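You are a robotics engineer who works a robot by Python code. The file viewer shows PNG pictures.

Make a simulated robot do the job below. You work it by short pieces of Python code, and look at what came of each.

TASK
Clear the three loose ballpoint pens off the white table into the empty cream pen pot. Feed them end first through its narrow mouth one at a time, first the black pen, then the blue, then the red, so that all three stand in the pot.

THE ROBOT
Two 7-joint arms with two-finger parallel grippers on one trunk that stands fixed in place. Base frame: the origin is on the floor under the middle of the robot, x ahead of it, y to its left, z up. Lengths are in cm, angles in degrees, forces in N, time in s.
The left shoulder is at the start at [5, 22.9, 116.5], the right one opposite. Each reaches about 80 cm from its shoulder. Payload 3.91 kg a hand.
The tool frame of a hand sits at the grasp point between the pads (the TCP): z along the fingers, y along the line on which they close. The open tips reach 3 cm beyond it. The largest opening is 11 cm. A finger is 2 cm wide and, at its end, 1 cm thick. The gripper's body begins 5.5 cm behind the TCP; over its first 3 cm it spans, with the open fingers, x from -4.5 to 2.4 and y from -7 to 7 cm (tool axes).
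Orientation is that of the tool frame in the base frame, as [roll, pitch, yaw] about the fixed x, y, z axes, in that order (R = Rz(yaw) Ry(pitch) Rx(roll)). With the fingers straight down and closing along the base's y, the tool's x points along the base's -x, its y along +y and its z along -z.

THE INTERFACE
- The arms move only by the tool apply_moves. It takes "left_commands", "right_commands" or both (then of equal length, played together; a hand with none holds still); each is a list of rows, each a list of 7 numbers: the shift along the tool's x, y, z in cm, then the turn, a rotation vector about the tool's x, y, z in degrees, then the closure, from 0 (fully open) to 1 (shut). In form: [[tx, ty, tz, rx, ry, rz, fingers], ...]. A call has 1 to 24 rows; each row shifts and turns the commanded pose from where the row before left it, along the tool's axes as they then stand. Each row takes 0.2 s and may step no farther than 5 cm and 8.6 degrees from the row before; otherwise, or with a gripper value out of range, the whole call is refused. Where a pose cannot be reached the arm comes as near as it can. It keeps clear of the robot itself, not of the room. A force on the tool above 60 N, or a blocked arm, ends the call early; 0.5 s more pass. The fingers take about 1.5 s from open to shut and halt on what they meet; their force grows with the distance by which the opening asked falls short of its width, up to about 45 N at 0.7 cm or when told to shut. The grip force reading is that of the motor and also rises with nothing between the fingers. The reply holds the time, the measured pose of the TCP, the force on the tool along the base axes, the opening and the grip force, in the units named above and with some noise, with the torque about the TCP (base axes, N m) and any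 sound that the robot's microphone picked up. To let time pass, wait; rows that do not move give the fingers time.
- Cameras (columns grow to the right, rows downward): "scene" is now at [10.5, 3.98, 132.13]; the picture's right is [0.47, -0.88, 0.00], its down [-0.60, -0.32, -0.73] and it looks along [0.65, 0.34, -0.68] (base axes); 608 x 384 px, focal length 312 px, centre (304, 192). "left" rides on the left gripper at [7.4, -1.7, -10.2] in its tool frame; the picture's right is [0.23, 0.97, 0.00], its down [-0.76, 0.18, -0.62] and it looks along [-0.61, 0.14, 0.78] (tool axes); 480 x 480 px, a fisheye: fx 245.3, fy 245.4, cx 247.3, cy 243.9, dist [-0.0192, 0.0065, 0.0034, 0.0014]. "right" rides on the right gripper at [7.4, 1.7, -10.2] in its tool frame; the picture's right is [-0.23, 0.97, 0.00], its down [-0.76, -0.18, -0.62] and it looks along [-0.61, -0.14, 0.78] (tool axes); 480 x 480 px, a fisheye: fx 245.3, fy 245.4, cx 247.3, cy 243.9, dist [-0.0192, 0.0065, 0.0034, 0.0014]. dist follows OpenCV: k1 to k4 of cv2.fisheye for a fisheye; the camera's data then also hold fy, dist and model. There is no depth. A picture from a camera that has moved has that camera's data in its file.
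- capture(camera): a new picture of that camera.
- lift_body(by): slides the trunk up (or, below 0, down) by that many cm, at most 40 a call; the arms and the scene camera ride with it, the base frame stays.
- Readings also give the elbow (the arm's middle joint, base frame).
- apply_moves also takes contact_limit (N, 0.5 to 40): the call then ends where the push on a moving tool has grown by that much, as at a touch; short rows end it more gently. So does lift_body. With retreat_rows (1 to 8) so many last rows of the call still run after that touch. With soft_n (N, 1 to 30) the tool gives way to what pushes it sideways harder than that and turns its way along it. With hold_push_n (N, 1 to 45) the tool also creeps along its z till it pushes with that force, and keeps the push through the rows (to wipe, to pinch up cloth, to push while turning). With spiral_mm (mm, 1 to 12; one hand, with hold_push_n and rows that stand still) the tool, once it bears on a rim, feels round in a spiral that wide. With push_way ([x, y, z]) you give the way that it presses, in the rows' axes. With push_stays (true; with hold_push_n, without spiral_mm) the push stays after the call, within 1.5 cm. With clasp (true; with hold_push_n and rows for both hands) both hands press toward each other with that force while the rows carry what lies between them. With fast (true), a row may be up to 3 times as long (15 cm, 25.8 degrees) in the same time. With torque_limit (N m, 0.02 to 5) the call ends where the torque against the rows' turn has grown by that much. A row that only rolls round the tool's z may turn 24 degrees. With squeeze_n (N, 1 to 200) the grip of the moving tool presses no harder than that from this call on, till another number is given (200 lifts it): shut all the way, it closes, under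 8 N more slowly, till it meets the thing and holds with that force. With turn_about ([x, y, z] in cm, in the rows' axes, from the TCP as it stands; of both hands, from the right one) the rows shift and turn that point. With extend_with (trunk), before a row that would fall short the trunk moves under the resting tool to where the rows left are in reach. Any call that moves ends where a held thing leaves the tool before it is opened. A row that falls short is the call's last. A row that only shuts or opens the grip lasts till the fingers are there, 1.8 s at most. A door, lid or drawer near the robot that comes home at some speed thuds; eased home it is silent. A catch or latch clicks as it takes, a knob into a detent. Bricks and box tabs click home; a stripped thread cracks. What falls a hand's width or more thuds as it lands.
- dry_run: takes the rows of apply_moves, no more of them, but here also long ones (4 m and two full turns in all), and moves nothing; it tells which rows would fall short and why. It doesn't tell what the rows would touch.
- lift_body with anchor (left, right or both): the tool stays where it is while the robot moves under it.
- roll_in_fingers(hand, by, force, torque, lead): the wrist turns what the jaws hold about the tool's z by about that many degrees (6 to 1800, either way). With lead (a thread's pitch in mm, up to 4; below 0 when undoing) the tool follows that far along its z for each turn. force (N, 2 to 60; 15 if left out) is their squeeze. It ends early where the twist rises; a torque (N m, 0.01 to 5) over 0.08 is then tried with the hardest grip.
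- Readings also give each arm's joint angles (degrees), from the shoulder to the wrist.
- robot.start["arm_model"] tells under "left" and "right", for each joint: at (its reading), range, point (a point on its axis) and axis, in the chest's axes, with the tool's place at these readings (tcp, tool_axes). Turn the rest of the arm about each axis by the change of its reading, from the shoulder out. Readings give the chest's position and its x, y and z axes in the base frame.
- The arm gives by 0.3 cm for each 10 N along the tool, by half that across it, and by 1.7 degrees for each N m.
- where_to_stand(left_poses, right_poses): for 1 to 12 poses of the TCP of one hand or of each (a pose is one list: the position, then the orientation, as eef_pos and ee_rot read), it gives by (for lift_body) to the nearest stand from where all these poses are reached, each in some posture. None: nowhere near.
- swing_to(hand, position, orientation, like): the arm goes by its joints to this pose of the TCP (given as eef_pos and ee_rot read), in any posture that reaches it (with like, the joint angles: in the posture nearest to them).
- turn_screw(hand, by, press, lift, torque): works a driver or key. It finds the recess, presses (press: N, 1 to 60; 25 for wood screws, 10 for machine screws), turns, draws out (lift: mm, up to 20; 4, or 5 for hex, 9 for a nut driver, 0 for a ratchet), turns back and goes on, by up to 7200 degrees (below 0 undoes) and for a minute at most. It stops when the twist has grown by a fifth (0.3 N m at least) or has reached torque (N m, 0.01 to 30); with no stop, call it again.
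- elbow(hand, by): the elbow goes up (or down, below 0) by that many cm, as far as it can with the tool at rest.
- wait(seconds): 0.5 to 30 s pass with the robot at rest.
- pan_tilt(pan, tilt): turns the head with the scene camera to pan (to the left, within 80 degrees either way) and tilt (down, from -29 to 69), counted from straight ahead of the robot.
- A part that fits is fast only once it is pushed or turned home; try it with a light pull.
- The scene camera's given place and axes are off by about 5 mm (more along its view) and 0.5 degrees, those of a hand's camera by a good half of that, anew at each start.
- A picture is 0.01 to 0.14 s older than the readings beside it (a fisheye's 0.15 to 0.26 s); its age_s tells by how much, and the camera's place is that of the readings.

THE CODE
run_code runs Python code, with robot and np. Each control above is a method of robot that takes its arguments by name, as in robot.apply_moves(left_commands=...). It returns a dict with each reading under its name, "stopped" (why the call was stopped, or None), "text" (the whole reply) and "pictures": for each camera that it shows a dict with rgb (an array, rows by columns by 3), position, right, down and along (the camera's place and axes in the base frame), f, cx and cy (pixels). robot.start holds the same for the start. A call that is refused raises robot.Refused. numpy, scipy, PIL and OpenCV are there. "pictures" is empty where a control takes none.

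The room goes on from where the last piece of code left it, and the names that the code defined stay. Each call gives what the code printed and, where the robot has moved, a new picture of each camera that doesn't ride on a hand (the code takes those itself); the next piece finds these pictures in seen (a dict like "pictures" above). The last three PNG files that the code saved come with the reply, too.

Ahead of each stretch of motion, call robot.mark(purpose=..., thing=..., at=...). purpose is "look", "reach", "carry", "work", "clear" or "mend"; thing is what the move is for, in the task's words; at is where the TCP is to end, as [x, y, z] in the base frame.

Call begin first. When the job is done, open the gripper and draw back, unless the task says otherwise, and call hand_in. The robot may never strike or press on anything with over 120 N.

Request:
begin()

```text
The code runs in /workdir/runs/start0.
time: 0.0
left_eef_pos: [39.84, 41.76, 107.05]
left_ee_rot: [-179.9, -0.1, -179.9]
left_force: [0.0, 0.1, 0.8]
left_moment: [-0.03, 0.03, -0.04]
left_finger_gap: 11.01
left_grip_force: 0.3
left_joint angles: [-21.3, 112.5, 23.7, 104.0, 110.5, -85.8, 22.0]
left_elbow: [11.4, 51.49, 127.57]
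right_eef_pos: [44.63, 6.37, 102.42]
right_ee_rot: [-180.0, 0.0, 180.0]
right_force: [-0.5, -0.6, 0.1]
right_moment: [0.01, 0.01, 0.01]
right_finger_gap: 10.97
right_grip_force: 0.1
right_joint angles: [78.2, -1.4, -65.7, 79.5, 72.8, -111.3, 75.1]
right_elbow: [35.49, -20.58, 110.83]
trunk travel left (down, up): [-38.5, 11.8]
chest position: [-0.0, 0.04, 116.48]
chest axes: [[1.0, 0.0, 0.0], [0.0, 1.0, 0.0], [0.0, 0.0, 1.0]]
head pan, tilt: [27.8, 42.9]
at 0 s; pictures: scene
```

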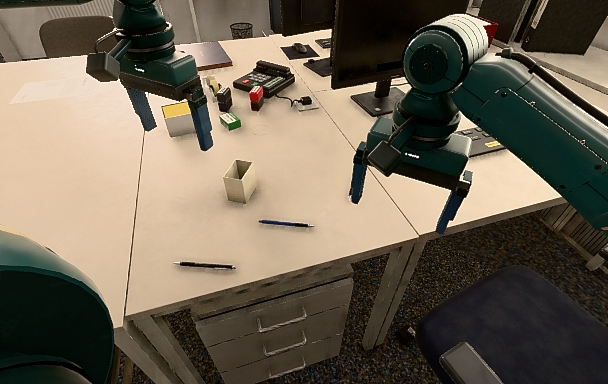

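```python
from PIL import Image
import cv2
print(robot.start.keys())
print(robot.start['arm_model'])
P={}
for c in ['scene','left','right']:
    r=robot.capture(camera=c)
    p=r['pictures'][c]; P[c]=p
    print({k:v for k,v in p.items() if k!='rgb'})
    im=Image.fromarray(p['rgb'])
    im.resize((im.width*2,im.height*2),Image.LANCZOS).save(f'{c}0.png')
```

```text
dict_keys(['stopped', 'text', 'time', 'left_eef_pos', 'left_ee_rot', 'left_force', 'left_moment', 'left_finger_gap', 'left_grip_force', 'left_joint angles', 'left_elbow', 'right_eef_pos', 'right_ee_rot', 'right_force', 'right_moment', 'right_finger_gap', 'right_grip_force', 'right_joint angles', 'right_elbow', 'trunk travel left (down, up)', 'chest position', 'chest axes', 'head pan, tilt', 'pictures', 'arm_model'])
{'left': {'at': [-21.33, 112.52, 23.74, 103.99, 110.49, -85.78, 22.03], 'range': [[-66.0, 170.0], [-23.0, 147.0], [-147.0, 147.0], [2.0, 144.0], [-164.0, 164.0], [-115.0, 115.0], [-172.0, 172.0]], 'point': [[5.0, 16.46, 0.0], [5.0, 22.9, 0.0], [6.3, 31.49, 3.32], [11.3, 51.23, 11.09], [20.92, 49.36, 11.08], [39.79, 41.76, 9.58], [39.79, 41.76, 4.08]], 'axis': [[0.0, -1.0, 0.0], [0.9315, 0.0, -0.3638], [-0.1394, -0.9237, -0.3568], [0.0673, 0.3506, -0.9341], [-0.9249, 0.373, 0.0734], [-0.374, -0.9274, -0.0003], [-0.0003, -0.0002, 1.0]], 'slides': [False, False, False, False, False, False, False], 'tcp': [39.8, 41.76, -9.42], 'tool_axes': [[-1.0, -0.0011, -0.0003], [-0.0011, 1.0, 0.0002], [0.0003, 0.0002, -1.0]]}, 'right': {'at': [78.2, -1.37, -65.7, 79.51, 72.83, -111.3, 75.07], 'range': [[-66.0, 170.0], [-23.0, 147.0], [-147.0, 147.0], [2.0, 144.0], [-164.0, 164.0], [-115.0, 115.0], [-172.0, 172.0]], 'point': [[5.0, -16.46, 0.0], [5.0, -22.9, 0.0], [14.1, -22.68, -1.9], [35.46, -20.34, -5.52], [39.67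, -11.98, -2.59], [44.56, 6.39, 4.82], [44.56, 6.39, -0.68]], 'axis': [[0.0, -1.0, 0.0], [-0.2045, 0.0, -0.9789], [0.9786, 0.0239, -0.2045], [0.196, -0.4115, 0.8901], [0.24, 0.9002, 0.3633], [0.9663, -0.2576, -0.0001], [-0.0001, 0.0, -1.0]], 'slides': [False, False, False, False, False, False, False], 'tcp': [44.56, 6.39, -14.18], 'tool_axes': [[-1.0, 0.0, 0.0001], [0.0, 1.0, 0.0], [-0.0001, 0.0, -1.0]]}}
{'position': array([ 10.5 ,   3.98, 132.13]), 'right': array([ 0.4658, -0.8849,  0.    ]), 'down': array([-0.602 , -0.3169, -0.7329]), 'along': array([ 0.6485,  0.3414, -0.6803]), 'f': 311.5, 'cx': 304.0, 'cy': 192.0, 'age_s': 0.023}
{'position': array([ 32.5 ,  40.02, 117.36]), 'right': array([-2.270e-01,  9.739e-01, -1.000e-04]), 'down': array([0.7606, 0.1773, 0.6246]), 'along': array([ 0.6083,  0.1417, -0.7809]), 'f': 245.3, 'cx': 247.3, 'cy': 243.9, 'fy': 245.4, 'dist': array([-0.0192,  0.0065,  0.0034,  0.0014]), 'model': 'fisheye', 'age_s': 0.186}
{'position': array([ 37.2 ,   8.18, 112.62]), 'right': array([2.274e-01, 9.738e-01, 9.000e-04]), 'down': array([ 0.7614, -0.1783,  0.6233]), 'along': array([ 0.6072, -0.1411, -0.7819]), 'f': 245.3, 'cx': 247.3, 'cy': 243.9, 'fy': 245.4, 'dist': array([-0.0192,  0.0065,  0.0034,  0.0014]), 'model': 'fisheye', 'age_s': 0.203}
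at 0 s; pictures: scene0.png, left0.png, right0.png
```

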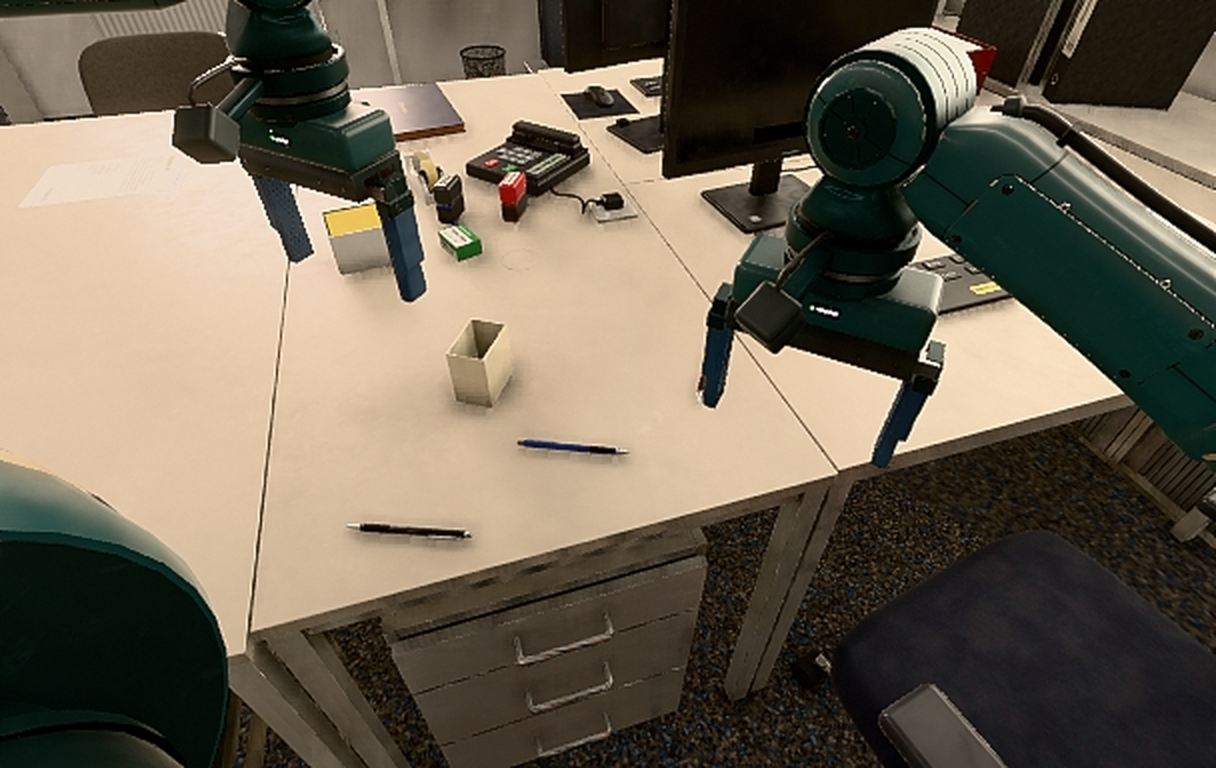

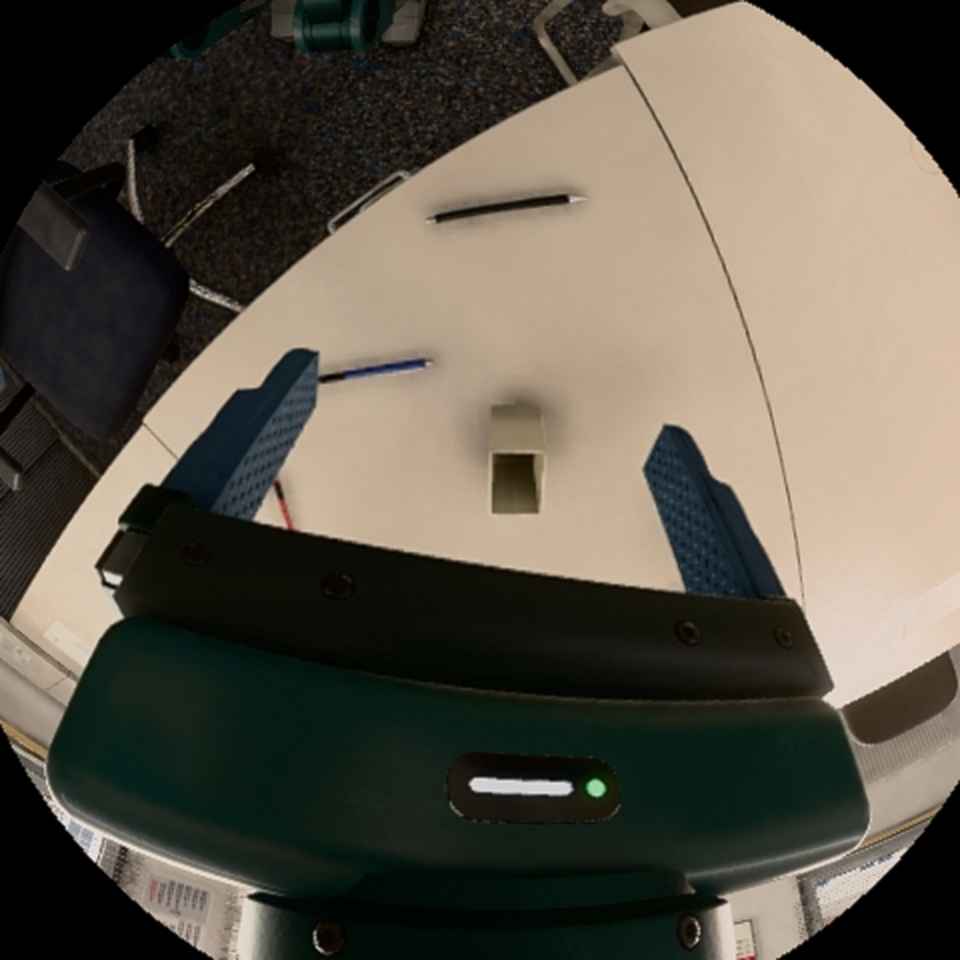

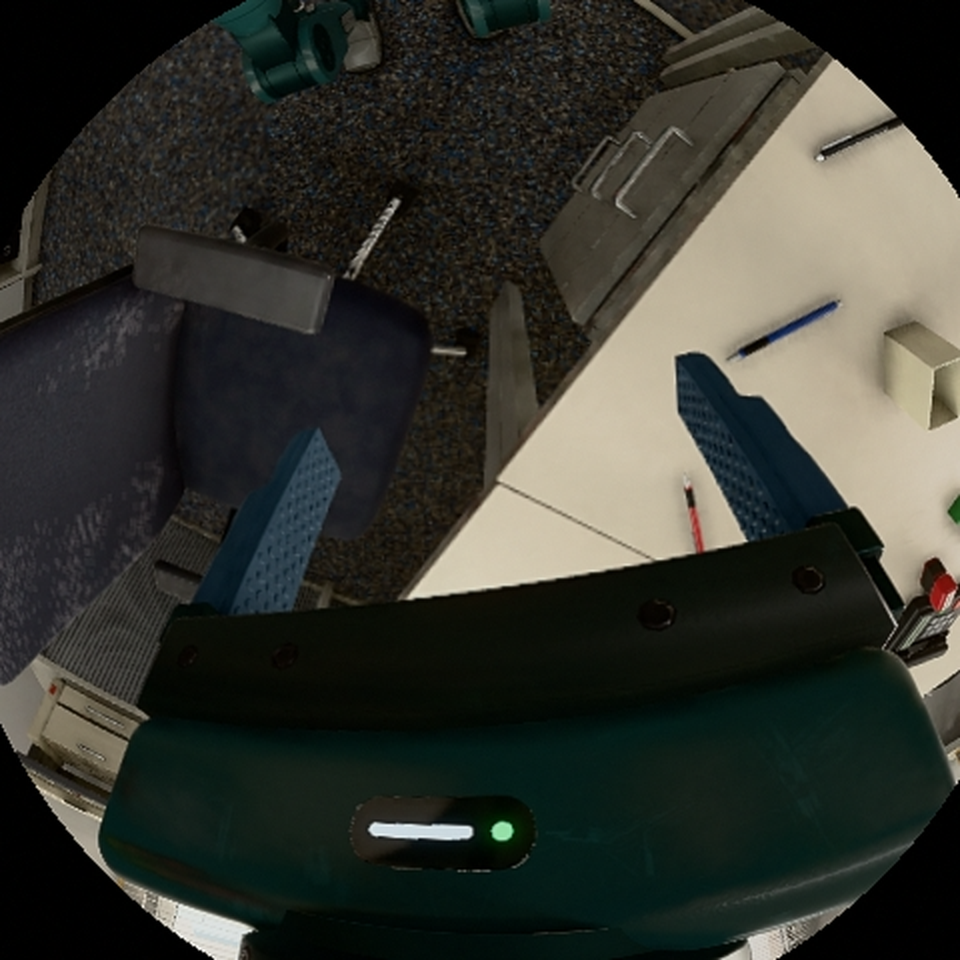

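```python
from scipy.spatial.transform import Rotation as Rot, Slerp
from PIL import ImageDraw
def ray(p,u,v):
    if p.get('model')=='fisheye':
        x=(u-p['cx'])/p['f']; y=(v-p['cy'])/p['fy']
        td=np.hypot(x,y); k=p['dist']; t=td
        for _ in range(30):
            t=td/(1+k[0]*t**2+k[1]*t**4+k[2]*t**6+k[3]*t**8)
        d=np.array([x/td*np.sin(t),y/td*np.sin(t),np.cos(t)]) if td>1e-9 else np.array([0,0,1.])
    else:
        d=np.array([(u-p['cx'])/p['f'],(v-p['cy'])/p['f'],1]); d/=np.linalg.norm(d)
    w=d[0]*np.array(p['right'])+d[1]*np.array(p['down'])+d[2]*np.array(p['along'])
    return np.array(p['position'],float),w/np.linalg.norm(w)
def proj(p,X):
    d=np.array(X,float)-p['position']; c=np.array([d@p['right'],d@p['down'],d@p['along']])
    if p.get('model')=='fisheye':
        r=np.hypot(c[0],c[1]); t=np.arctan2(r,c[2]); k=p['dist']
        td=t*(1+k[0]*t**2+k[1]*t**4+k[2]*t**6+k[3]*t**8)
        return np.array([p['cx']+p['f']*td*c[0]/r,p['cy']+p['fy']*td*c[1]/r])
    return np.array([p['cx']+p['f']*c[0]/c[2],p['cy']+p['f']*c[1]/c[2]])
def onz(p,u,v,z):
    o,d=ray(p,u,v); return o+d*(z-o[2])/d[2]
def tri(obs):
    A=np.zeros((3,3));b=np.zeros(3);rs=[]
    for p,u,v in obs:
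        o,d=ray(p,u,v); M=np.eye(3)-np.outer(d,d); A+=M;b+=M@o;rs.append((o,M))
    X=np.linalg.solve(A,b)
    return X,[round(float(np.linalg.norm(M@(X-o))),2) for o,M in rs]
def crop(p,box,s,name=None,step=10):
    x0,y0,x1,y1=box
    im=Image.fromarray(p['rgb']).crop(box).resize(((x1-x0)*s,(y1-y0)*s),Image.BICUBIC)
    d=ImageDraw.Draw(im)
    for x in range((x0//step+1)*step,x1,step):
        X=(x-x0+.5)*s; d.line([X,0,X,8],fill=(255,0,0)); d.text((X+2,8),str(x),fill=(255,0,0))
    for y in range((y0//step+1)*step,y1,step):
        Y=(y-y0+.5)*s; d.line([0,Y,8,Y],fill=(255,0,0)); d.text((10,Y-5),str(y),fill=(255,0,0))
    if name: im.save(name)
    return im
np.set_printoptions(precision=2,suppress=True)
crop(P['scene'],(160,150,370,280),6,'a.png')
crop(P['left'],(125,85,305,270),6,'b.png')
crop(P['right'],(325,50,480,285),5,'c.png')
```

```text
at 0 s; pictures: a.png, b.png, c.png
```

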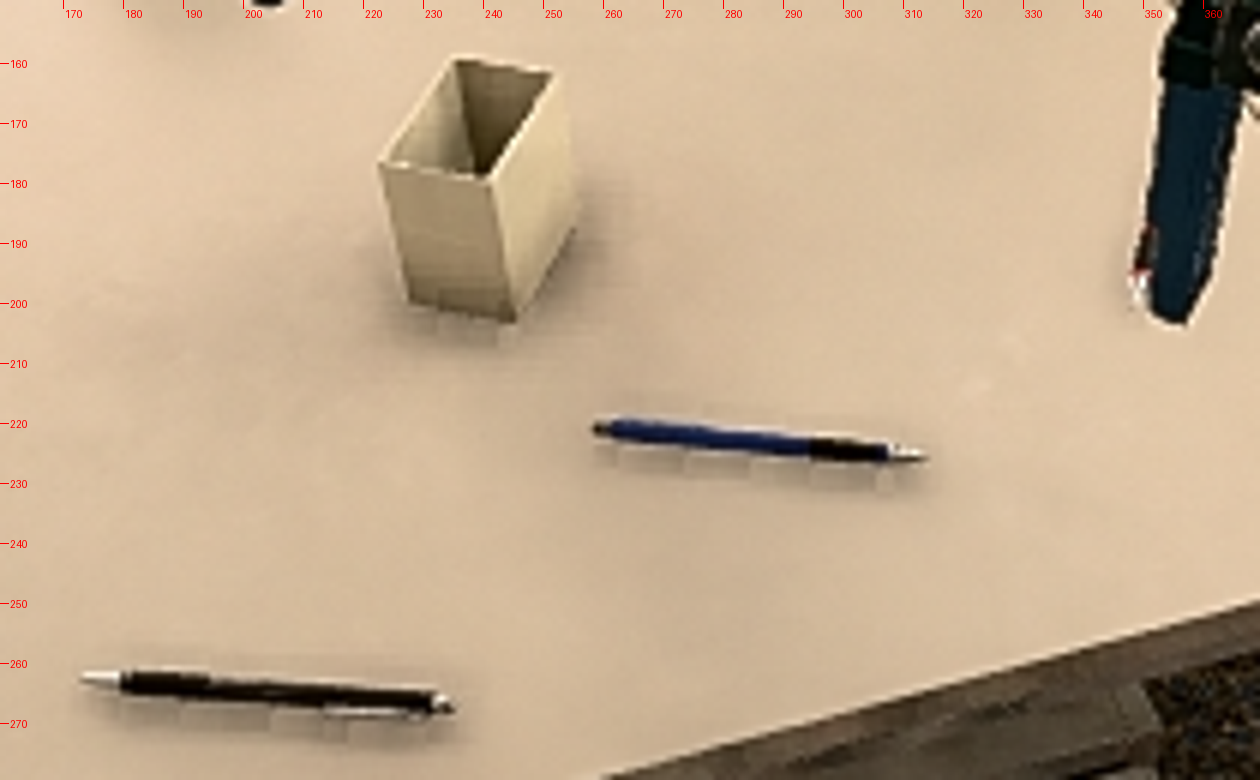

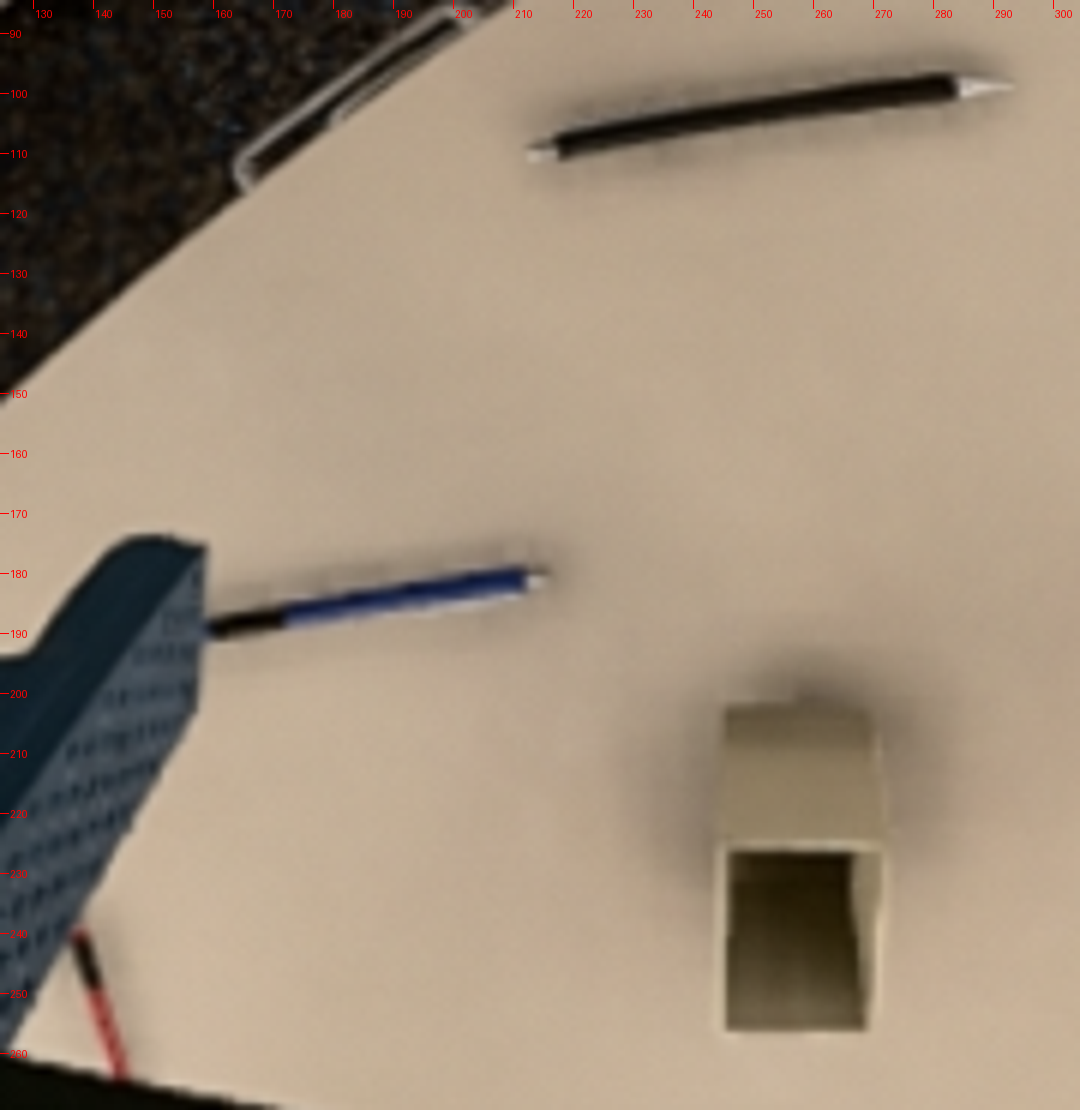

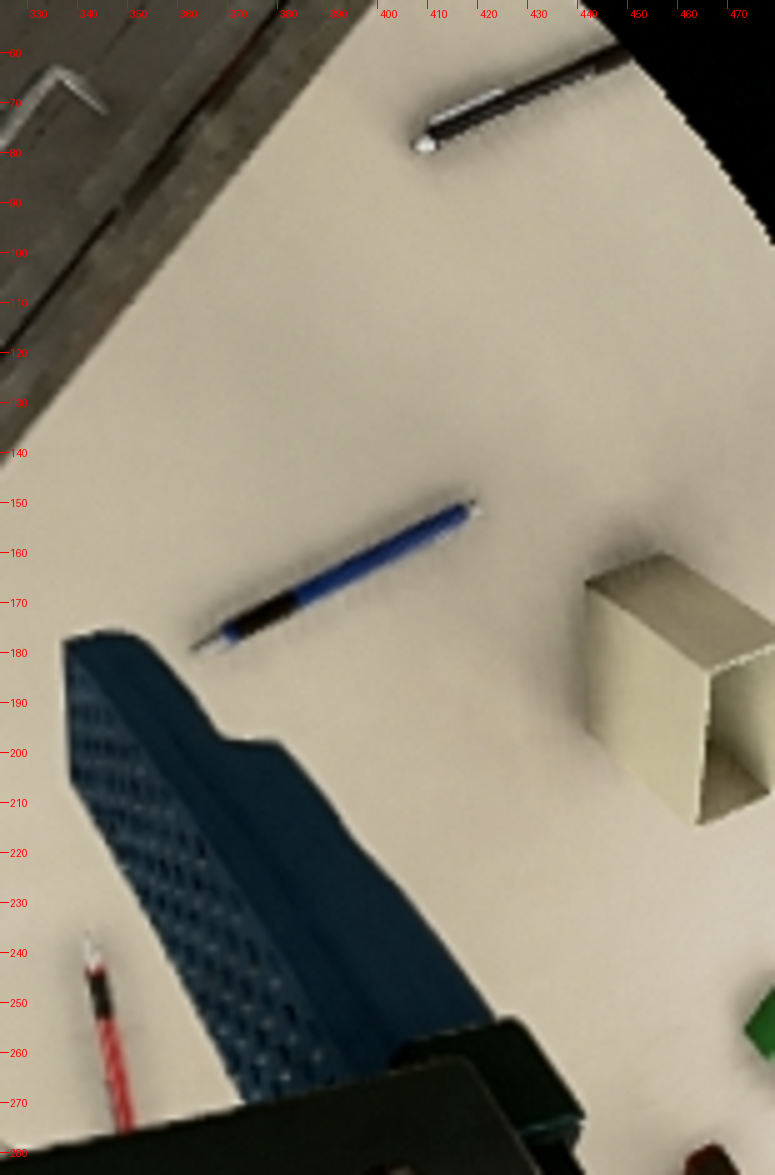

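```python
S,L,R_=P['scene'],P['left'],P['right']
def A(x,y): return (S,160+x/6-.5,150+y/6-.5)
def B(x,y): return (L,125+x/6-.5,85+y/6-.5)
def C(x,y): return (R_,325+x/5-.5,50+y/5-.5)
F={
'black tip':[A(78,678),B(1016,86)],
'black cone':[A(120,681),B(957,86)],
'black back':[A(455,706),B(527,153),C(415,148)],
'blue back':[A(592,428),B(550,577),C(481,506)],
'blue grip':[A(810,446),B(285,616),C(297,599)],
'blue tip':[A(930,457),C(190,650)],
'pot top near right':[A(490,178),B(720,846),C(708,672)],
'pot top near left':[A(380,162),B(886,846)],
'pot top far left':[A(455,57),B(873,1034),C(771,794)],
'pot top far right':[A(556,70),B(720,1034),C(696,827)],
'pot bot near right':[A(516,323),B(724,706),C(585,582)],
'pot bot near left':[A(409,303),B(872,706),C(664,553)],
'pot bot far right':[A(577,228),C(588,730)],
'red cone':[A(1139,275),B(78,930),C(95,967)],
'red grip':[B(95,990),C(104,1018)],
'red tip':[A(1136,308),C(88,930)],
}
for k,o in F.items(): print(k,*tri(o))
for z in (75,76,77):
  print(z,onz(*C(125,1130),z),onz(*C(88,930),z),onz(*B(122,1078),z))
```

```text
black tip [33.31 49.08 72.34] [0.62, 0.62]
black cone [33.82 47.32 72.71] [0.61, 0.61]
black back [38.89 35.63 72.94] [0.7, 0.47, 0.37]
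blue back [52.65 38.76 73.1 ] [0.71, 0.35, 0.44]
blue grip [55.76 29.99 73.32] [0.59, 0.24, 0.39]
blue tip [59.2  26.56 70.43] [0.06, 0.06]
pot top near right [56.48 45.39 81.27] [0.68, 0.3, 0.43]
pot top near left [54.52 49.84 81.96] [0.49, 0.49]
pot top far left [62.78 51.97 81.17] [0.7, 0.27, 0.52]
pot top far right [63.59 46.95 81.51] [0.64, 0.25, 0.43]
pot bot near right [56.43 45.43 72.83] [0.67, 0.28, 0.5]
pot bot near left [55.34 50.48 72.72] [0.74, 0.33, 0.56]
pot bot far right [65.99 49.78 69.57] [0.71, 0.71]
red cone [71.75 21.62 73.21] [0.47, 0.1, 0.49]
red grip [75.34 21.99 72.95] [0.23, 0.23]
red tip [75.   22.94 67.41] [0.03, 0.03]
75 [81.24 22.76 75.  ] [68.66 20.48 75.  ] [77.84 23.82 75.  ]
76 [80.07 22.37 76.  ] [67.83 20.16 76.  ] [76.77 24.2  76.  ]
77 [78.9  21.99 77.  ] [66.99 19.83 77.  ] [75.7  24.58 77.  ]
at 0 s; pictures: none, as the robot has not moved
```

```python
def RM(e): return Rot.from_euler('xyz',e,degrees=True).as_matrix()
st=robot.start
def overlay(p,pts,box,s,name=None,col=(0,255,0),lines=()):
    im=crop(p,box,s,step=10 if s>=5 else 20); d=ImageDraw.Draw(im)
    f=lambda X:tuple((proj(p,X)-np.array(box[:2])+.5)*s)
    for X in pts:
        x,y=f(X); d.ellipse([x-3,y-3,x+3,y+3],outline=col)
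    for a,b in lines:
        d.line([f(np.array(a)+(np.array(b)-np.array(a))*t) for t in np.linspace(0,1,12)],fill=col)
    if name: im.save(name)
    return im
def fpts(pos,R,gap):
    return [np.array(pos)+R@np.array([x,s*gap/2,z]) for s in(-1,1) for x in(-1,1) for z in (3,0,-3)]
pl=fpts(st['left_eef_pos'],RM(st['left_ee_rot']),11); pr=fpts(st['right_eef_pos'],RM(st['right_ee_rot']),11)
overlay(L,pl,(60,150,420,320),4,'a.png')
overlay(S,pl,(80,0,240,165),6,'b.png')
overlay(S,pr,(335,90,495,245),6,'c.png')
for n,uv in dict(monbase=(375,116),monb2=(350,96),tc1=(125,317),tc2=(418,236),green=(230,130),box=(172,137)).items(): print(n,onz(S,*uv,72.5))
```

```text
monbase [117.7   29.79  72.5 ]
monb2 [128.97  44.45  72.5 ]
tc1 [19.02 48.21 72.5 ]
tc2 [66.33  1.91 72.5 ]
green [83.88 72.57 72.5 ]
box [70.83 87.58 72.5 ]
at 0 s; pictures: a.png, b.png, c.png
```

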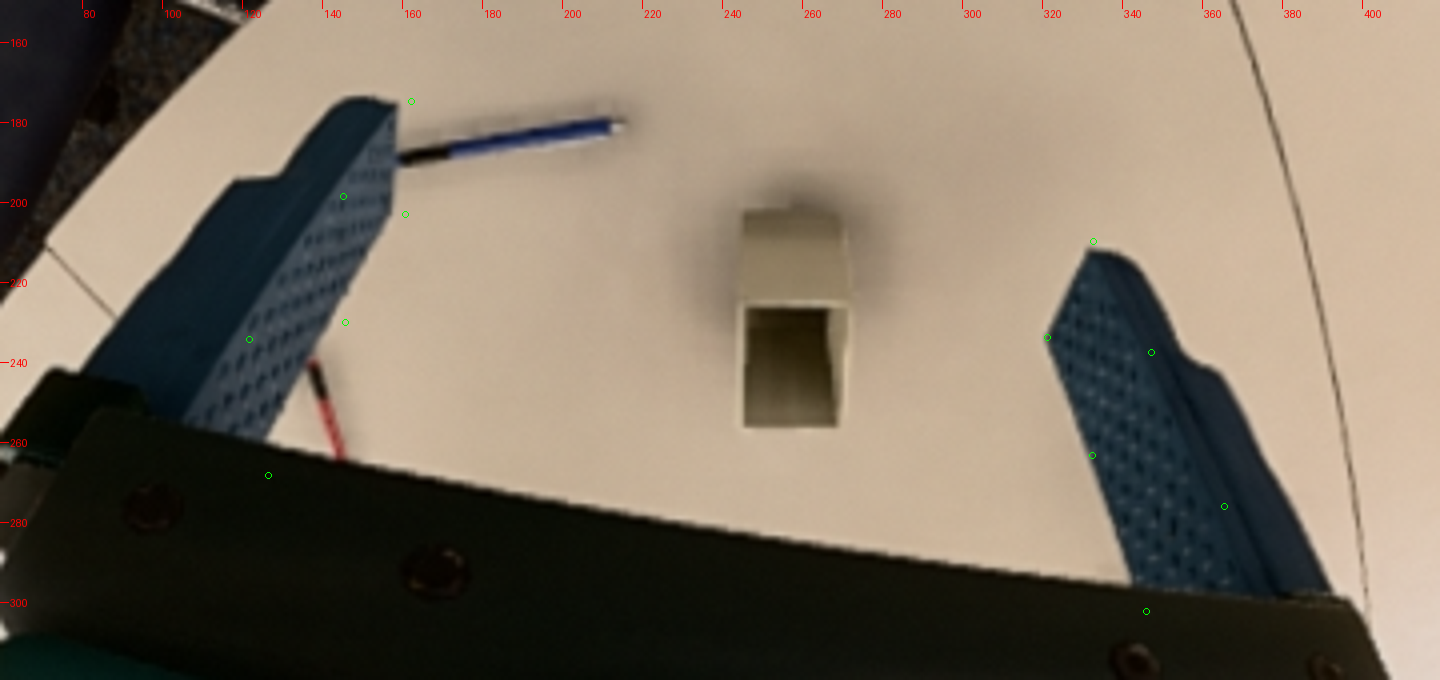

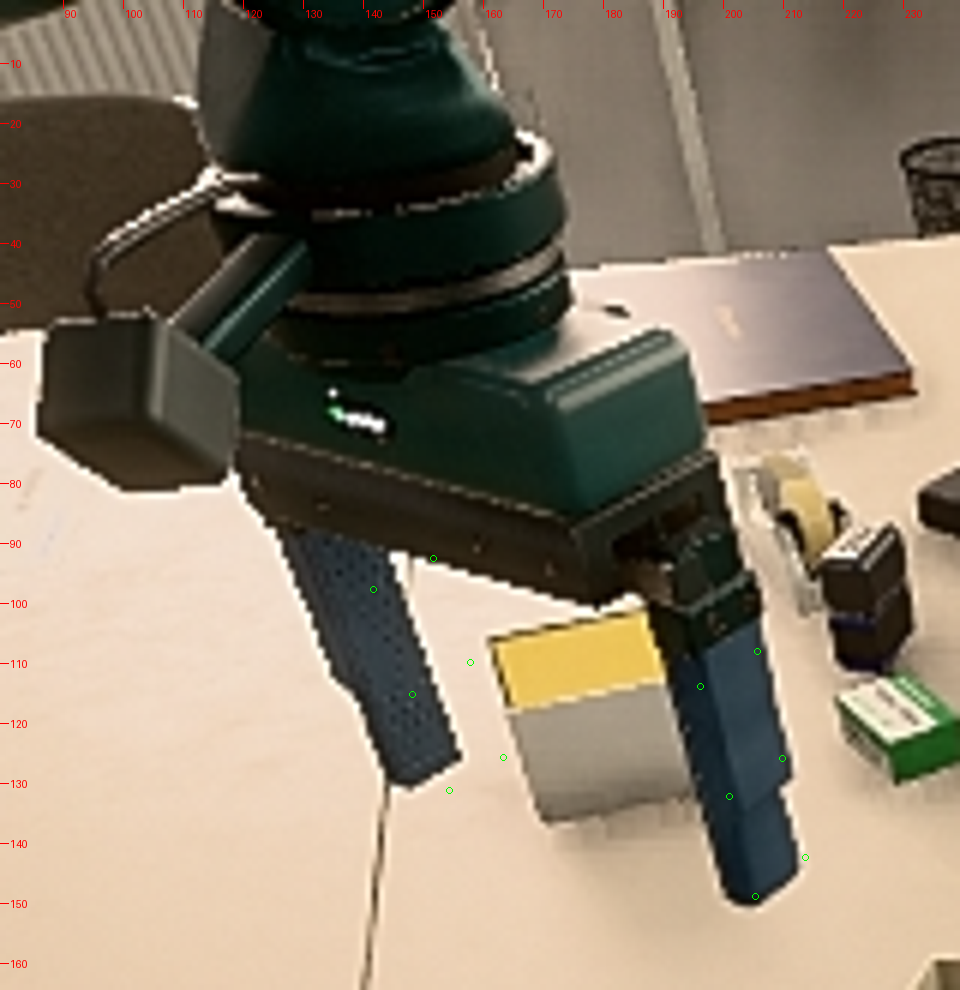

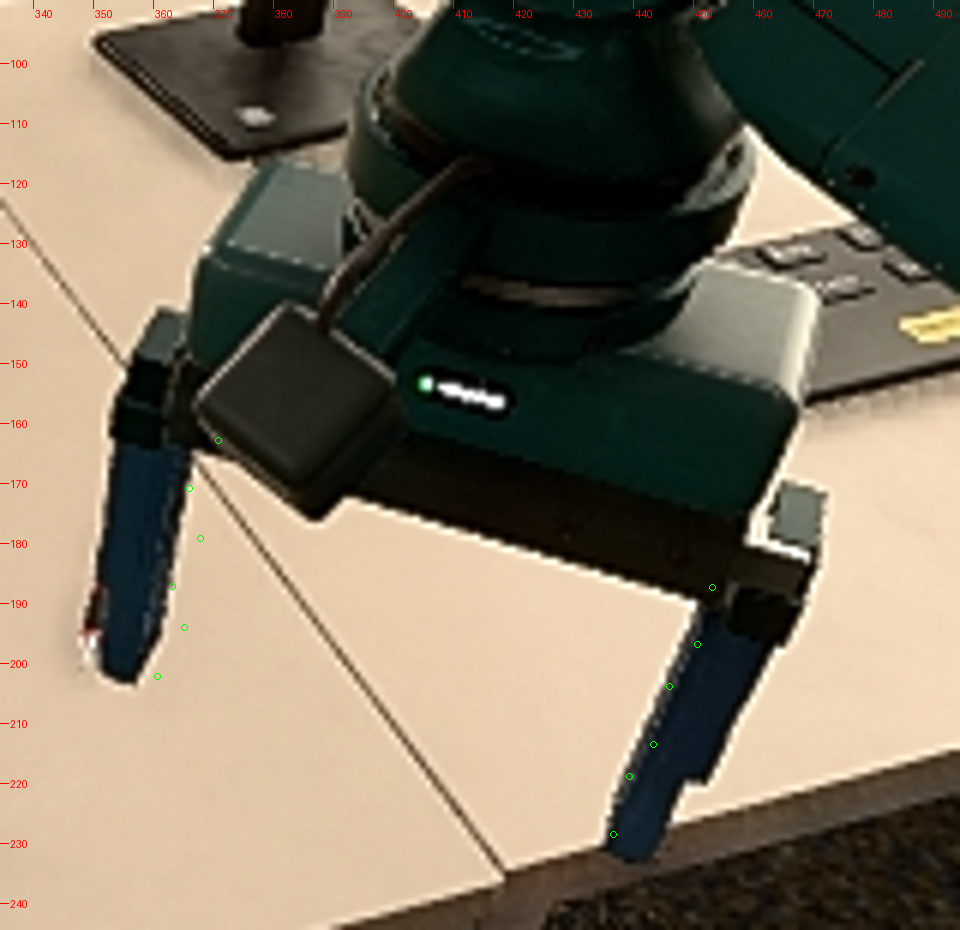

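```python
from scipy.optimize import least_squares
for n,p in P.items(): p['cam']=n
CAL={'scene':np.zeros(6),'left':np.zeros(6),'right':np.zeros(6)}
def fix(p,cal=None):
    e=(cal or CAL)[p['cam']]
    M=np.array([p['right'],p['down'],p['along']]).T
    q=dict(p); q['position']=p['position']+M@e[:3]
    M2=M@Rot.from_rotvec(e[3:],degrees=True).as_matrix()
    q['right'],q['down'],q['along']=M2.T
    return q
KN=[]
Lp,LR=np.array(st['left_eef_pos']),RM(st['left_ee_rot']); Rp,RR=np.array(st['right_eef_pos']),RM(st['right_ee_rot'])
def z_(box,s,x,y): return (box[0]+x/s-.5,box[1]+y/s-.5)
for t,uv in [((1,-5.5,3),(398,103)),((-1,-5.5,3),(392,212)),((1,5.5,3),(1089,248)),((-1,5.5,3),(1047,338))]:
    KN.append((Lp+LR@np.array(t),(L,*z_((60,150),4,*uv))))
for t,uv in [((1,5.5,3),(411,789)),((-1,5.5,3),(463,759))]:
    KN.append((Lp+LR@np.array(t),(S,*z_((80,0),6,*uv))))
for t,uv in [((1,5.5,3),(135,686)),((-1,5.5,3),(162,637)),((1,-5.5,3),(604,850))]:
    KN.append((Rp+RR@np.array(t),(S,*z_((335,90),6,*uv))))
for t,uv in [((1,5.5,3),(63,641)),((-1,5.5,3),(70,780))]:
    KN.append((Rp+RR@np.array(t),C(*uv)))
for t,uv in [((1,-5.5,3),(318,427)),((-1,-5.5,3),(342,473))]:
    KN.append((Rp+RR@np.array(t),(R_,*z_((0,0),2,*uv))))
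F['tc2']=[(S,*z_((335,90),6,503,872)),(L,*z_((0,0),2,143,423)),(R_,*z_((0,0),2,498,481))]
F['tc1']=[(S,*z_((0,0),2,250,631)),(L,*z_((0,0),2,624,64))]
def bundle(F,KN,extra=None):
    names=list(F); X0=np.concatenate([tri(F[k])[0] for k in names])
    def res(v):
        cal={'scene':v[:6],'left':v[6:12],'right':v[12:18]}; r=[]
        r+=list(v[:6]/np.array([.5,.5,.9,.5,.5,.5]))+list(v[6:18]/.3)
        cache={}
        def fx(p):
            if id(p) not in cache: cache[id(p)]=fix(p,cal)
            return cache[id(p)]
        for i,k in enumerate(names):
            for p,u,w in F[k]: r+=list((proj(fx(p),v[18+3*i:21+3*i])-[u,w])/.6)
        for X,(p,u,w) in KN: r+=list((proj(fx(p),X)-[u,w])/1.0)
        if extra: r+=extra({k:v[18+3*i:21+3*i] for i,k in enumerate(names)})
        return np.array(r)
    s=least_squares(res,np.r_[np.zeros(18),X0],loss='soft_l1'); v=s.x
    CAL.update({'scene':v[:6],'left':v[6:12],'right':v[12:18]})
    print(CAL,'rms',np.sqrt(np.mean(s.fun**2)))
    out={k:v[18+3*i:21+3*i] for i,k in enumerate(names)}
    for k in names: print(k,out[k],[round(float(np.linalg.norm(proj(fix(p),out[k])-[u,w])),1) for p,u,w in F[k]])
    print([round(float(np.linalg.norm(proj(fix(p),X)-[u,w])),1) for X,(p,u,w) in KN])
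    return out
W=bundle(F,KN)
print(onz(fix(R_),*C(125,1130)[1:],W['red cone'][2]),onz(fix(L),*B(122,1078)[1:],W['red cone'][2]))
```

```text
{'scene': array([ 0.27, -0.21,  0.86, -0.  ,  0.44,  0.03]), 'left': array([ 0.17, -0.08,  0.16, -0.12, -0.07, -0.12]), 'right': array([-0.11, -0.08,  0.65,  0.03,  0.07, -0.34])} rms 0.5495840471996132
black tip [33.92 48.87 72.1 ] [0.2, 0.2]
black cone [34.43 47.13 72.44] [0.2, 0.2]
black back [39.32 35.38 72.54] [0.3, 0.3, 0.1]
blue back [53.18 38.6  72.52] [0.3, 0.2, 0.1]
blue grip [56.29 29.78 72.75] [0.1, 0.0, 0.0]
blue tip [57.41 24.79 73.61] [0.0, 0.0]
pot top near right [57.1  45.35 80.55] [0.4, 0.1, 0.4]
pot top near left [55.96 50.25 80.51] [0.2, 0.1]
pot top far left [63.49 52.05 80.4 ] [0.2, 0.1, 0.1]
pot top far right [64.33 46.99 80.73] [0.5, 0.2, 0.6]
pot bot near right [57.01 45.34 72.15] [0.2, 0.2, 0.1]
pot bot near left [55.89 50.41 72.04] [0.1, 0.4, 0.3]
pot bot far right [64.29 46.88 72.31] [2.2, 0.6]
red cone [72.51 21.4  72.51] [0.5, 0.5, 0.2]
red grip [75.77 21.95 72.34] [0.2, 0.2]
red tip [69.15 20.46 73.98] [0.2, 0.2]
tc2 [67.67  1.38 72.06] [0.5, 0.2, 0.4]
tc1 [20.47 48.44 71.9 ] [0.1, 0.1]
[0.4, 0.9, 1.1, 1.1, 0.9, 0.3, 0.4, 0.6, 0.7, 1.1, 0.6, 0.5, 1.2]
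[83.57 23.44 72.51] [80.61 23.01 72.51]
at 0 s; pictures: none, as the robot has not moved
```

```python
AM=st['arm_model']['left']; q0=np.array(AM['at']); RNG=np.array(AM['range']); PT=np.array(AM['point']); AX=np.array(AM['axis']); AX/=np.linalg.norm(AX,axis=1)[:,None]
def rod(a,t):
    K=np.array([[0,-a[2],a[1]],[a[2],0,-a[0]],[-a[1],a[0],0]]); return np.eye(3)+np.sin(t)*K+(1-np.cos(t))*K@K
def fk(q,cz):
    M=np.eye(3);t=np.array([0,0.04,cz]);pts=[]
    for i in range(7):
        pts.append(M@PT[i]+t)
        Ri=rod(AX[i],np.radians(q[i]-q0[i])); t=t+M@(PT[i]-Ri@PT[i]); M=M@Ri
    return M@np.array(AM['tcp'])+t, M@np.array(AM['tool_axes']).T, pts
def ik(pos,R,cz,qs,w=0.002):
    mid=RNG.mean(1); half=(RNG[:,1]-RNG[:,0])/2
    def f(q):
        p,M,_=fk(q,cz)
        return np.r_[p-pos,Rot.from_matrix(M@R.T).as_rotvec()*30,w*(q-qs),0.05*((q-mid)/half)**6]
    s=least_squares(f,np.clip(qs,RNG[:,0]+1,RNG[:,1]-1),bounds=(RNG[:,0],RNG[:,1]),max_nfev=40,xtol=1e-4,ftol=1e-4)
    return s.x,np.linalg.norm(s.fun[:6])
Z=np.array([0,0,1.]); TZ=72.05
def unit(v): v=np.array(v,float); return v/np.linalg.norm(v)
def graspR(d,a,c):
    a=np.radians(a); z=-np.cos(a)*Z+np.sin(a)*d; x=c*(np.cos(a)*d+np.sin(a)*Z); return np.array([x,np.cross(z,x),z]).T
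def insR(h,a,c):
    a=np.radians(a);H=np.array([np.cos(np.radians(h)),np.sin(np.radians(h)),0]); z=np.cos(a)*H-np.sin(a)*Z; x=c*(-np.cos(a)*Z-np.sin(a)*H); return np.array([x,np.cross(z,x),z]).T
POT=np.array([60.2,48.65,80.55])
pens={'black':(np.array([39.32,35.38,72.55]),np.array([33.8,48.75,72.55])),'blue':(np.array([58.0,25.1,72.55]),np.array([53.18,38.6,72.55])),'red':(np.array([70.8,21.1,72.55]),np.array([85,23.7,72.55]))}
import time
t0=time.time()
for cz in (106,101,96):
  a=30
  print('cz',cz)
  for n,(u,l) in pens.items():
    d=unit(l-u)
    for c in (1,-1):
        R=graspR(d,a,c); pos=u+3.2*d-R@np.array([-c*.6,0,2.7])
        q,e=ik(pos,R,cz,np.array([20,60,20,60,110,-60,20 if c==1 else -100.]))
        print(n,c,q.round(),round(e,2),fk(q,cz)[2][3].round())
  for h in (-45,-20,13,45):
    for c in (1,-1):
        R=insR(h,a,c); pos=np.r_[POT[:2],84]-R@np.array([-c*.6,0,2.7])
        q,e=ik(pos,R,cz,np.array([0,80,20,80,110,-50,20 if c==1 else -100.]))
        print('ins',h,c,q.round(),round(e,2),fk(q,cz)[2][3].round())
print(time.time()-t0)
```

```text
cz 106
black 1 [  45.   56.  -59.  105.   52. -115.  -27.] 0.01 [19. 48. 94.]
black -1 [  27.  -23.   33.  105.  115.  103. -116.] 0.0 [20. 12. 81.]
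blue 1 [  67.   17.  -69.   48.   44. -107.  -45.] 0.0 [33. 30. 95.]
blue -1 [ 57. -20.  38.  48. 108.  97. -85.] 0.0 [31. 14. 91.]
red 1 [ 68. -10.  41.  23. 135.  55.   7.] 0.0 [34. 19. 96.]
red -1 [ 67.   3. -34.  23.  21. -58.  23.] 0.0 [34. 24. 95.]
ins -45 1 [ 46.  49.  -8.  42.  96. -80. -78.] 0.0 [21. 46. 93.]
ins -45 -1 [ 65.  62. -70.  42. -35.  65. -87.] 0.0 [ 20.  49. 100.]
ins -20 1 [ 22.  58.  -6.  76.  91. -47. -40.] 0.0 [13. 49. 91.]
ins -20 -1 [  99.   75. -125.   76.  -11.   20.  -80.] 0.02 [ 15.  52. 106.]
ins 13 1 [ 16.  51.  -6.  95.  29. -49.  27.] 0.0 [12. 47. 88.]
ins 13 -1 [  20.   61.  -18.   95.   29.  -44. -140.] 0.0 [12. 50. 92.]
ins 45 1 [ 31.  42. -22.  93.  -3. -77.  62.] 0.0 [19. 43. 87.]
ins 45 -1 [-64. 135.  26.  93.  36. -58. -55.] 0.0 [ 26.  44. 114.]
cz 101
black 1 [  62.   61.  -73.  109.   63. -115.  -23.] 0.01 [20. 49. 94.]
black -1 [  32.  -23.   31.  109.  110.  108. -123.] 0.01 [22. 12. 77.]
blue 1 [  72.   20.  -70.   53.   48. -113.  -45.] 0.0 [33. 32. 92.]
blue -1 [ 60. -22.  38.  53. 106. 102. -90.] 0.0 [31. 13. 88.]
red 1 [ 68. -13.  36.  33. 141.  64.   3.] 0.01 [34. 17. 91.]
red -1 [ 67.   5. -30.  33.  18. -68.  24.] 0.0 [34. 25. 90.]
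ins -45 1 [ 49.  51.  -9.  46.  96. -82. -71.] 0.0 [21. 47. 90.]
ins -45 -1 [ 68.  65. -66.  47. -41.  67. -79.] 0.0 [19. 50. 96.]
ins -20 1 [ 25.  61.  -7.  79.  90. -51. -34.] 0.0 [13. 50. 88.]
ins -20 -1 [ 125.   76. -147.   92.   86.   -6. -172.] 5.72 [ 13.  53. 105.]
ins 13 1 [ 22.  59. -11.  98.  34. -53.  33.] 0.01 [13. 49. 87.]
ins 13 -1 [  25.   64.  -18.   98.   35.  -50. -142.] 0.0 [13. 51. 89.]
ins 45 1 [-60. 129.  33.  96.  38. -63. 113.] 0.0 [ 23.  46. 110.]
ins 45 -1 [-56. 134.  25.  96.  41. -59. -62.] 0.0 [ 24.  45. 112.]
cz 96
black 1 [  80.   63.  -87.  111.   74. -115.  -22.] 0.0 [21. 50. 94.]
black -1 [  38.  -23.   31.  111.  104.  111. -130.] 0.0 [24. 12. 74.]
blue 1 [  80.   22.  -77.   56.   57. -115.  -43.] 0.01 [34. 33. 91.]
blue -1 [ 64. -22.  37.  56. 104. 107. -94.] 0.0 [32. 12. 85.]
red 1 [ 70. -13.  31.  38. 144.  72.   3.] 0.0 [34. 17. 87.]
red -1 [ 70.   6. -30.  38.  20. -75.  24.] 0.0 [35. 25. 87.]
ins -45 1 [ 55.  53. -10.  48.  95. -85. -66.] 0.0 [22. 47. 87.]
ins -45 -1 [ -59.  131.    1.   49.   40.   68. -106.] 0.0 [ 23.  46. 105.]
ins -20 1 [ 31.  63.  -7.  80.  88. -56. -30.] 0.0 [14. 50. 85.]
ins -20 -1 [ 134.   78. -147.   95.   87.  -15. -172.] 6.21 [ 12.  53. 100.]
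ins 13 1 [-46. 107.  34. 100.  42. -33.  71.] 0.0 [ 14.  52. 102.]
ins 13 -1 [ -41.  110.   26.  100.   40.  -31. -104.] 0.0 [ 14.  52. 104.]
ins 45 1 [-52. 129.  32.  97.  44. -63. 107.] 0.0 [ 22.  46. 107.]
ins 45 -1 [-48. 133.  25.  97.  46. -60. -69.] 0.0 [ 22.  45. 109.]
2.823154926300049
at 0 s; pictures: none, as the robot has not moved
```

```python
from scipy.interpolate import CubicSpline, PchipInterpolator
U=unit([np.cos(np.radians(13)),np.sin(np.radians(13)),0]); V=np.cross(Z,U)
def pose(r): return np.array(r['left_eef_pos']),RM(r['left_ee_rot'])
def rows_of(p0,R0,poses):
    rows=[];p,R=p0,R0
    for q,M,g in poses:
        rows.append([*map(float,R.T@(q-p)),*map(float,Rot.from_matrix(R.T@M).as_rotvec(degrees=True)),float(g)]); p,R=q,M
    return rows
def align(a,b):
    a,b=unit(a),unit(b);c=np.cross(a,b);n=np.linalg.norm(c)
    return np.eye(3) if n<1e-9 else rod(c/n,np.arctan2(n,a@b))
def grasp_pose(u,l,a,c,s=3.2,clr=0.12):
    d=unit(np.r_[(l-u)[:2],0]); R=graspR(d,a,c)
    g=u+s*d
    corner=np.r_[(g-0.3*d)[:2],TZ+clr]
    return corner-R@np.array([-c*1.,0,3]),R
def ins_pose(end_t,dir_t,h,a,c,foot,rim,up=0):
    f=np.r_[POT[:2],TZ+0.3]+foot[0]*U+foot[1]*V; m=POT+rim[0]*U+rim[1]*V
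    ax=unit(f-m); R=insR(h,a,c); R=align(R@dir_t,ax)@R
    return f-ax*up-R@end_t,R
def ang(A_,B_): return np.degrees(Rot.from_matrix(A_.T@B_).magnitude())
plan={'black':(20,1,-15,(1.2,-.6),(2.5,-1.3)),'blue':(20,1,-10,(1.2,.6),(2.5,1.3)),'red':(28,-1,50,(-1.2,.4),(-2.4,1.2))}
seq={}
for n,(a,c,h,foot,rim) in plan.items():
    u,l=pens[n]; gp,gR=grasp_pose(u,l,a,c); et=gR.T@(l-gp); dt=gR.T@unit(l-u)
    seq[n]=[(gp+6*Z,gR),(gp,gR),(gp+8*Z,gR),ins_pose(et,dt,h,a,c,foot,rim,11.5),ins_pose(et,dt,h,a,c,foot,rim,0)]
    print(n,gp,seq[n][3][0],seq[n][4][0],ang(gR,seq[n][4][1]))
for dz in (0,12):
    ps=[(p+dz*Z,R,.7) for n in seq for p,R in seq[n]]
    print(dz,robot.dry_run(left_commands=rows_of(Lp,LR,ps))['text'])
```

```text
black [38.25 37.98 75.33] [62.82 47.96 95.63] [60.85 48.5  84.31] 93.05036050265066
blue [57.05 27.75 75.33] [61.58 52.7  95.31] [60.05 51.35 84.  ] 103.63265153194408
red [73.14 21.53 75.29] [53.38 48.11 95.4 ] [55.24 47.41 84.07] 146.7089289425023
0 left hand would fall short: row 2, 3, 4, 5, 6, 7, 8, 9, 10, 11, 12, 13, 14, 15 (row 2: joint 1, 2 at its end (1 is at the shoulder); short by 5.0 cm and 0.0 degrees; another posture of the arm reaches the last pose; with extend_with the robot looks for a place from which the rows are in reach)
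12 left hand would fall short: row 5, 6, 7, 8, 9, 10, 11, 12, 13, 14 (row 5: joint 1, 5 at its end (1 is at the shoulder); short by 3.0 cm and 0.0 degrees; another posture of the arm reaches the last pose; with extend_with the robot looks for a place from which the rows are in reach)
at 0 s; pictures: scene
```

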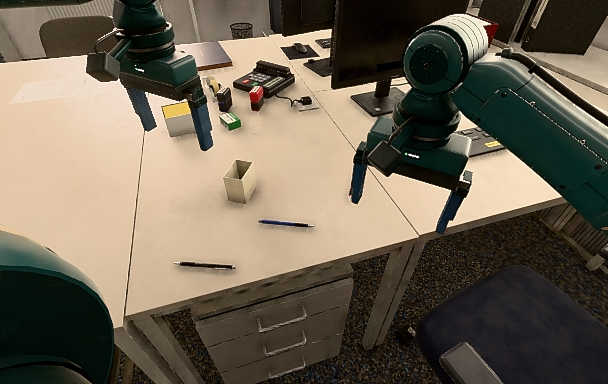

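```python
Sf,Rf,Lf=fix(S),fix(R_),fix(L)
print('armrest',tri([(Sf,441,358),(Rf,166,138)]),tri([(Sf,464,342),(Rf,160,166)]))
for uv in [(70,113),(66,143)]: print('arm back',onz(Rf,*uv,66))
for uv in [(90,160),(93,243)]: print('backrest low',onz(Rf,*uv,55))
for uv in [(2,168),(2,250),(2,340)]:
    print([onz(Rf,*uv,z) for z in (70,80,90)])
gp,gR=seq['black'][1]
for cz in (104.5,):
  for like in ([45,70,-60,105,60,-105,-27],[60,65,-70,105,60,-105,-27],[30,60,-40,105,60,-105,-27]):
    q,e=ik(gp+8*Z,gR,cz,np.array(like,float)); print(q.round(),e,fk(q,cz)[2][3])
    print(np.array([np.r_[fk(q0+(q-q0)*t,cz)[0],fk(q0+(q-q0)*t,cz)[1][:,2]] for t in np.linspace(0,1,6)]))
lp=[[*map(float,p),*map(float,Rot.from_matrix(R).as_euler('xyz',degrees=True))] for n in seq for p,R in (seq[n][1],seq[n][3],seq[n][4])]
print(robot.where_to_stand(left_poses=lp)['text'])
```

```text
armrest (array([44.13, -9.74, 66.04]), [0.05, 0.05]) (array([ 49.48, -13.31,  65.87]), [0.09, 0.09])
arm back [ 30.16 -29.17  66.  ]
arm back [ 35.85 -33.69  66.  ]
backrest low [ 43.41 -37.94  55.  ]
backrest low [ 69.61 -54.25  55.  ]
[array([ 31.31, -56.39,  70.  ]), array([ 32.78, -41.08,  80.  ]), array([ 34.26, -25.78,  90.  ])]
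[array([ 53.4 , -86.32,  70.  ]), array([ 49.62, -63.89,  80.  ]), array([ 45.84, -41.47,  90.  ])]
[array([ 125.53, -224.48,   70.  ]), array([ 104.61, -169.21,   80.  ]), array([  83.68, -113.94,   90.  ])]
[  59.   67.  -60.  113.   71. -114.  -27.] 0.0004848343201274881 [17.42 50.75 98.34]
[[39.8  41.8  95.08  0.    0.   -1.  ]
 [35.88 46.69 92.15 -0.05  0.03 -1.  ]
 [33.59 47.68 88.09 -0.12  0.03 -0.99]
 [33.54 45.68 84.53 -0.17  0.06 -0.98]
 [35.37 42.03 82.74 -0.19  0.15 -0.97]
 [38.25 37.98 83.33 -0.13  0.32 -0.94]]
[  67.   68.  -69.  113.   73. -111.  -26.] 0.00032394481874699745 [ 17.5   51.03 100.02]
[[39.8  41.8  95.08  0.    0.   -1.  ]
 [35.8  46.76 92.11 -0.05  0.02 -1.  ]
 [33.53 47.58 87.93 -0.11  0.01 -0.99]
 [33.58 45.33 84.3  -0.17  0.04 -0.98]
 [35.45 41.62 82.59 -0.19  0.13 -0.97]
 [38.25 37.98 83.33 -0.13  0.32 -0.94]]
[  57.   66.  -57.  113.   70. -115.  -28.] 0.006125246447003659 [17.39 50.65 97.87]
[[39.8  41.8  95.08  0.    0.   -1.  ]
 [35.9  46.67 92.15 -0.05  0.03 -1.  ]
 [33.6  47.7  88.13 -0.12  0.03 -0.99]
 [33.53 45.76 84.57 -0.17  0.06 -0.98]
 [35.35 42.13 82.77 -0.19  0.15 -0.97]
 [38.24 37.98 83.33 -0.13  0.32 -0.94]]
by: None
at 0 s; pictures: scene
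```

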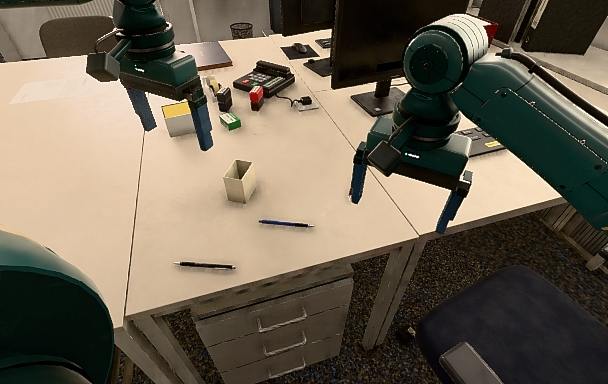

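```python
def p6(p,R): return [*map(float,p),*map(float,Rot.from_matrix(R).as_euler('xyz',degrees=True))]
for i,p in enumerate(lp):
    print(i,np.array(p),robot.where_to_stand(left_poses=[p])['text'],[robot.where_to_stand(left_poses=[[p[0],p[1],p[2]+dz,*p[3:]]])['text'] for dz in (12,20)])
for a in (25,30,35,40):
    print(a,robot.where_to_stand(left_poses=[p6(*grasp_pose(*pens['red'],a,-1))])['text'])
```

```text
0 [ 38.25  37.98  75.33 180.   -20.   112.43] by: 0.0 ['by: 0.0', 'by: 0.0']
1 [ 62.82  47.96  95.63 179.89  59.79 164.9 ] by: -10.0 ['by: 0.0', 'by: 10.0']
2 [ 60.85  48.5   84.31 179.89  59.79 164.9 ] by: -20.0 ['by: -10.0', 'by: 0.0']
3 [  57.05   27.75   75.33 -180.    -20.    109.65] by: -20.0 ['by: -10.0', 'by: 0.0']
4 [  61.58   52.7    95.31 -162.58   62.49 -174.  ] by: -10.0 ['by: 0.0', 'by: 0.0']
5 [  60.05   51.35   84.   -162.58   62.49 -174.  ] by: -20.0 ['by: -10.0', 'by: 0.0']
6 [  73.14   21.53   75.29 -180.     28.   -169.62] by: None ['by: None', 'by: None']
7 [ 53.38  48.11  95.4  158.35 -63.7   69.32] by: 0.0 ['by: 0.0', 'by: 0.0']
8 [ 55.24  47.41  84.07 158.35 -63.7   69.32] by: 0.0 ['by: 0.0', 'by: 0.0']
25 by: None
30 by: None
35 by: -20.0
40 by: -20.0
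at 0 s; pictures: scene
```

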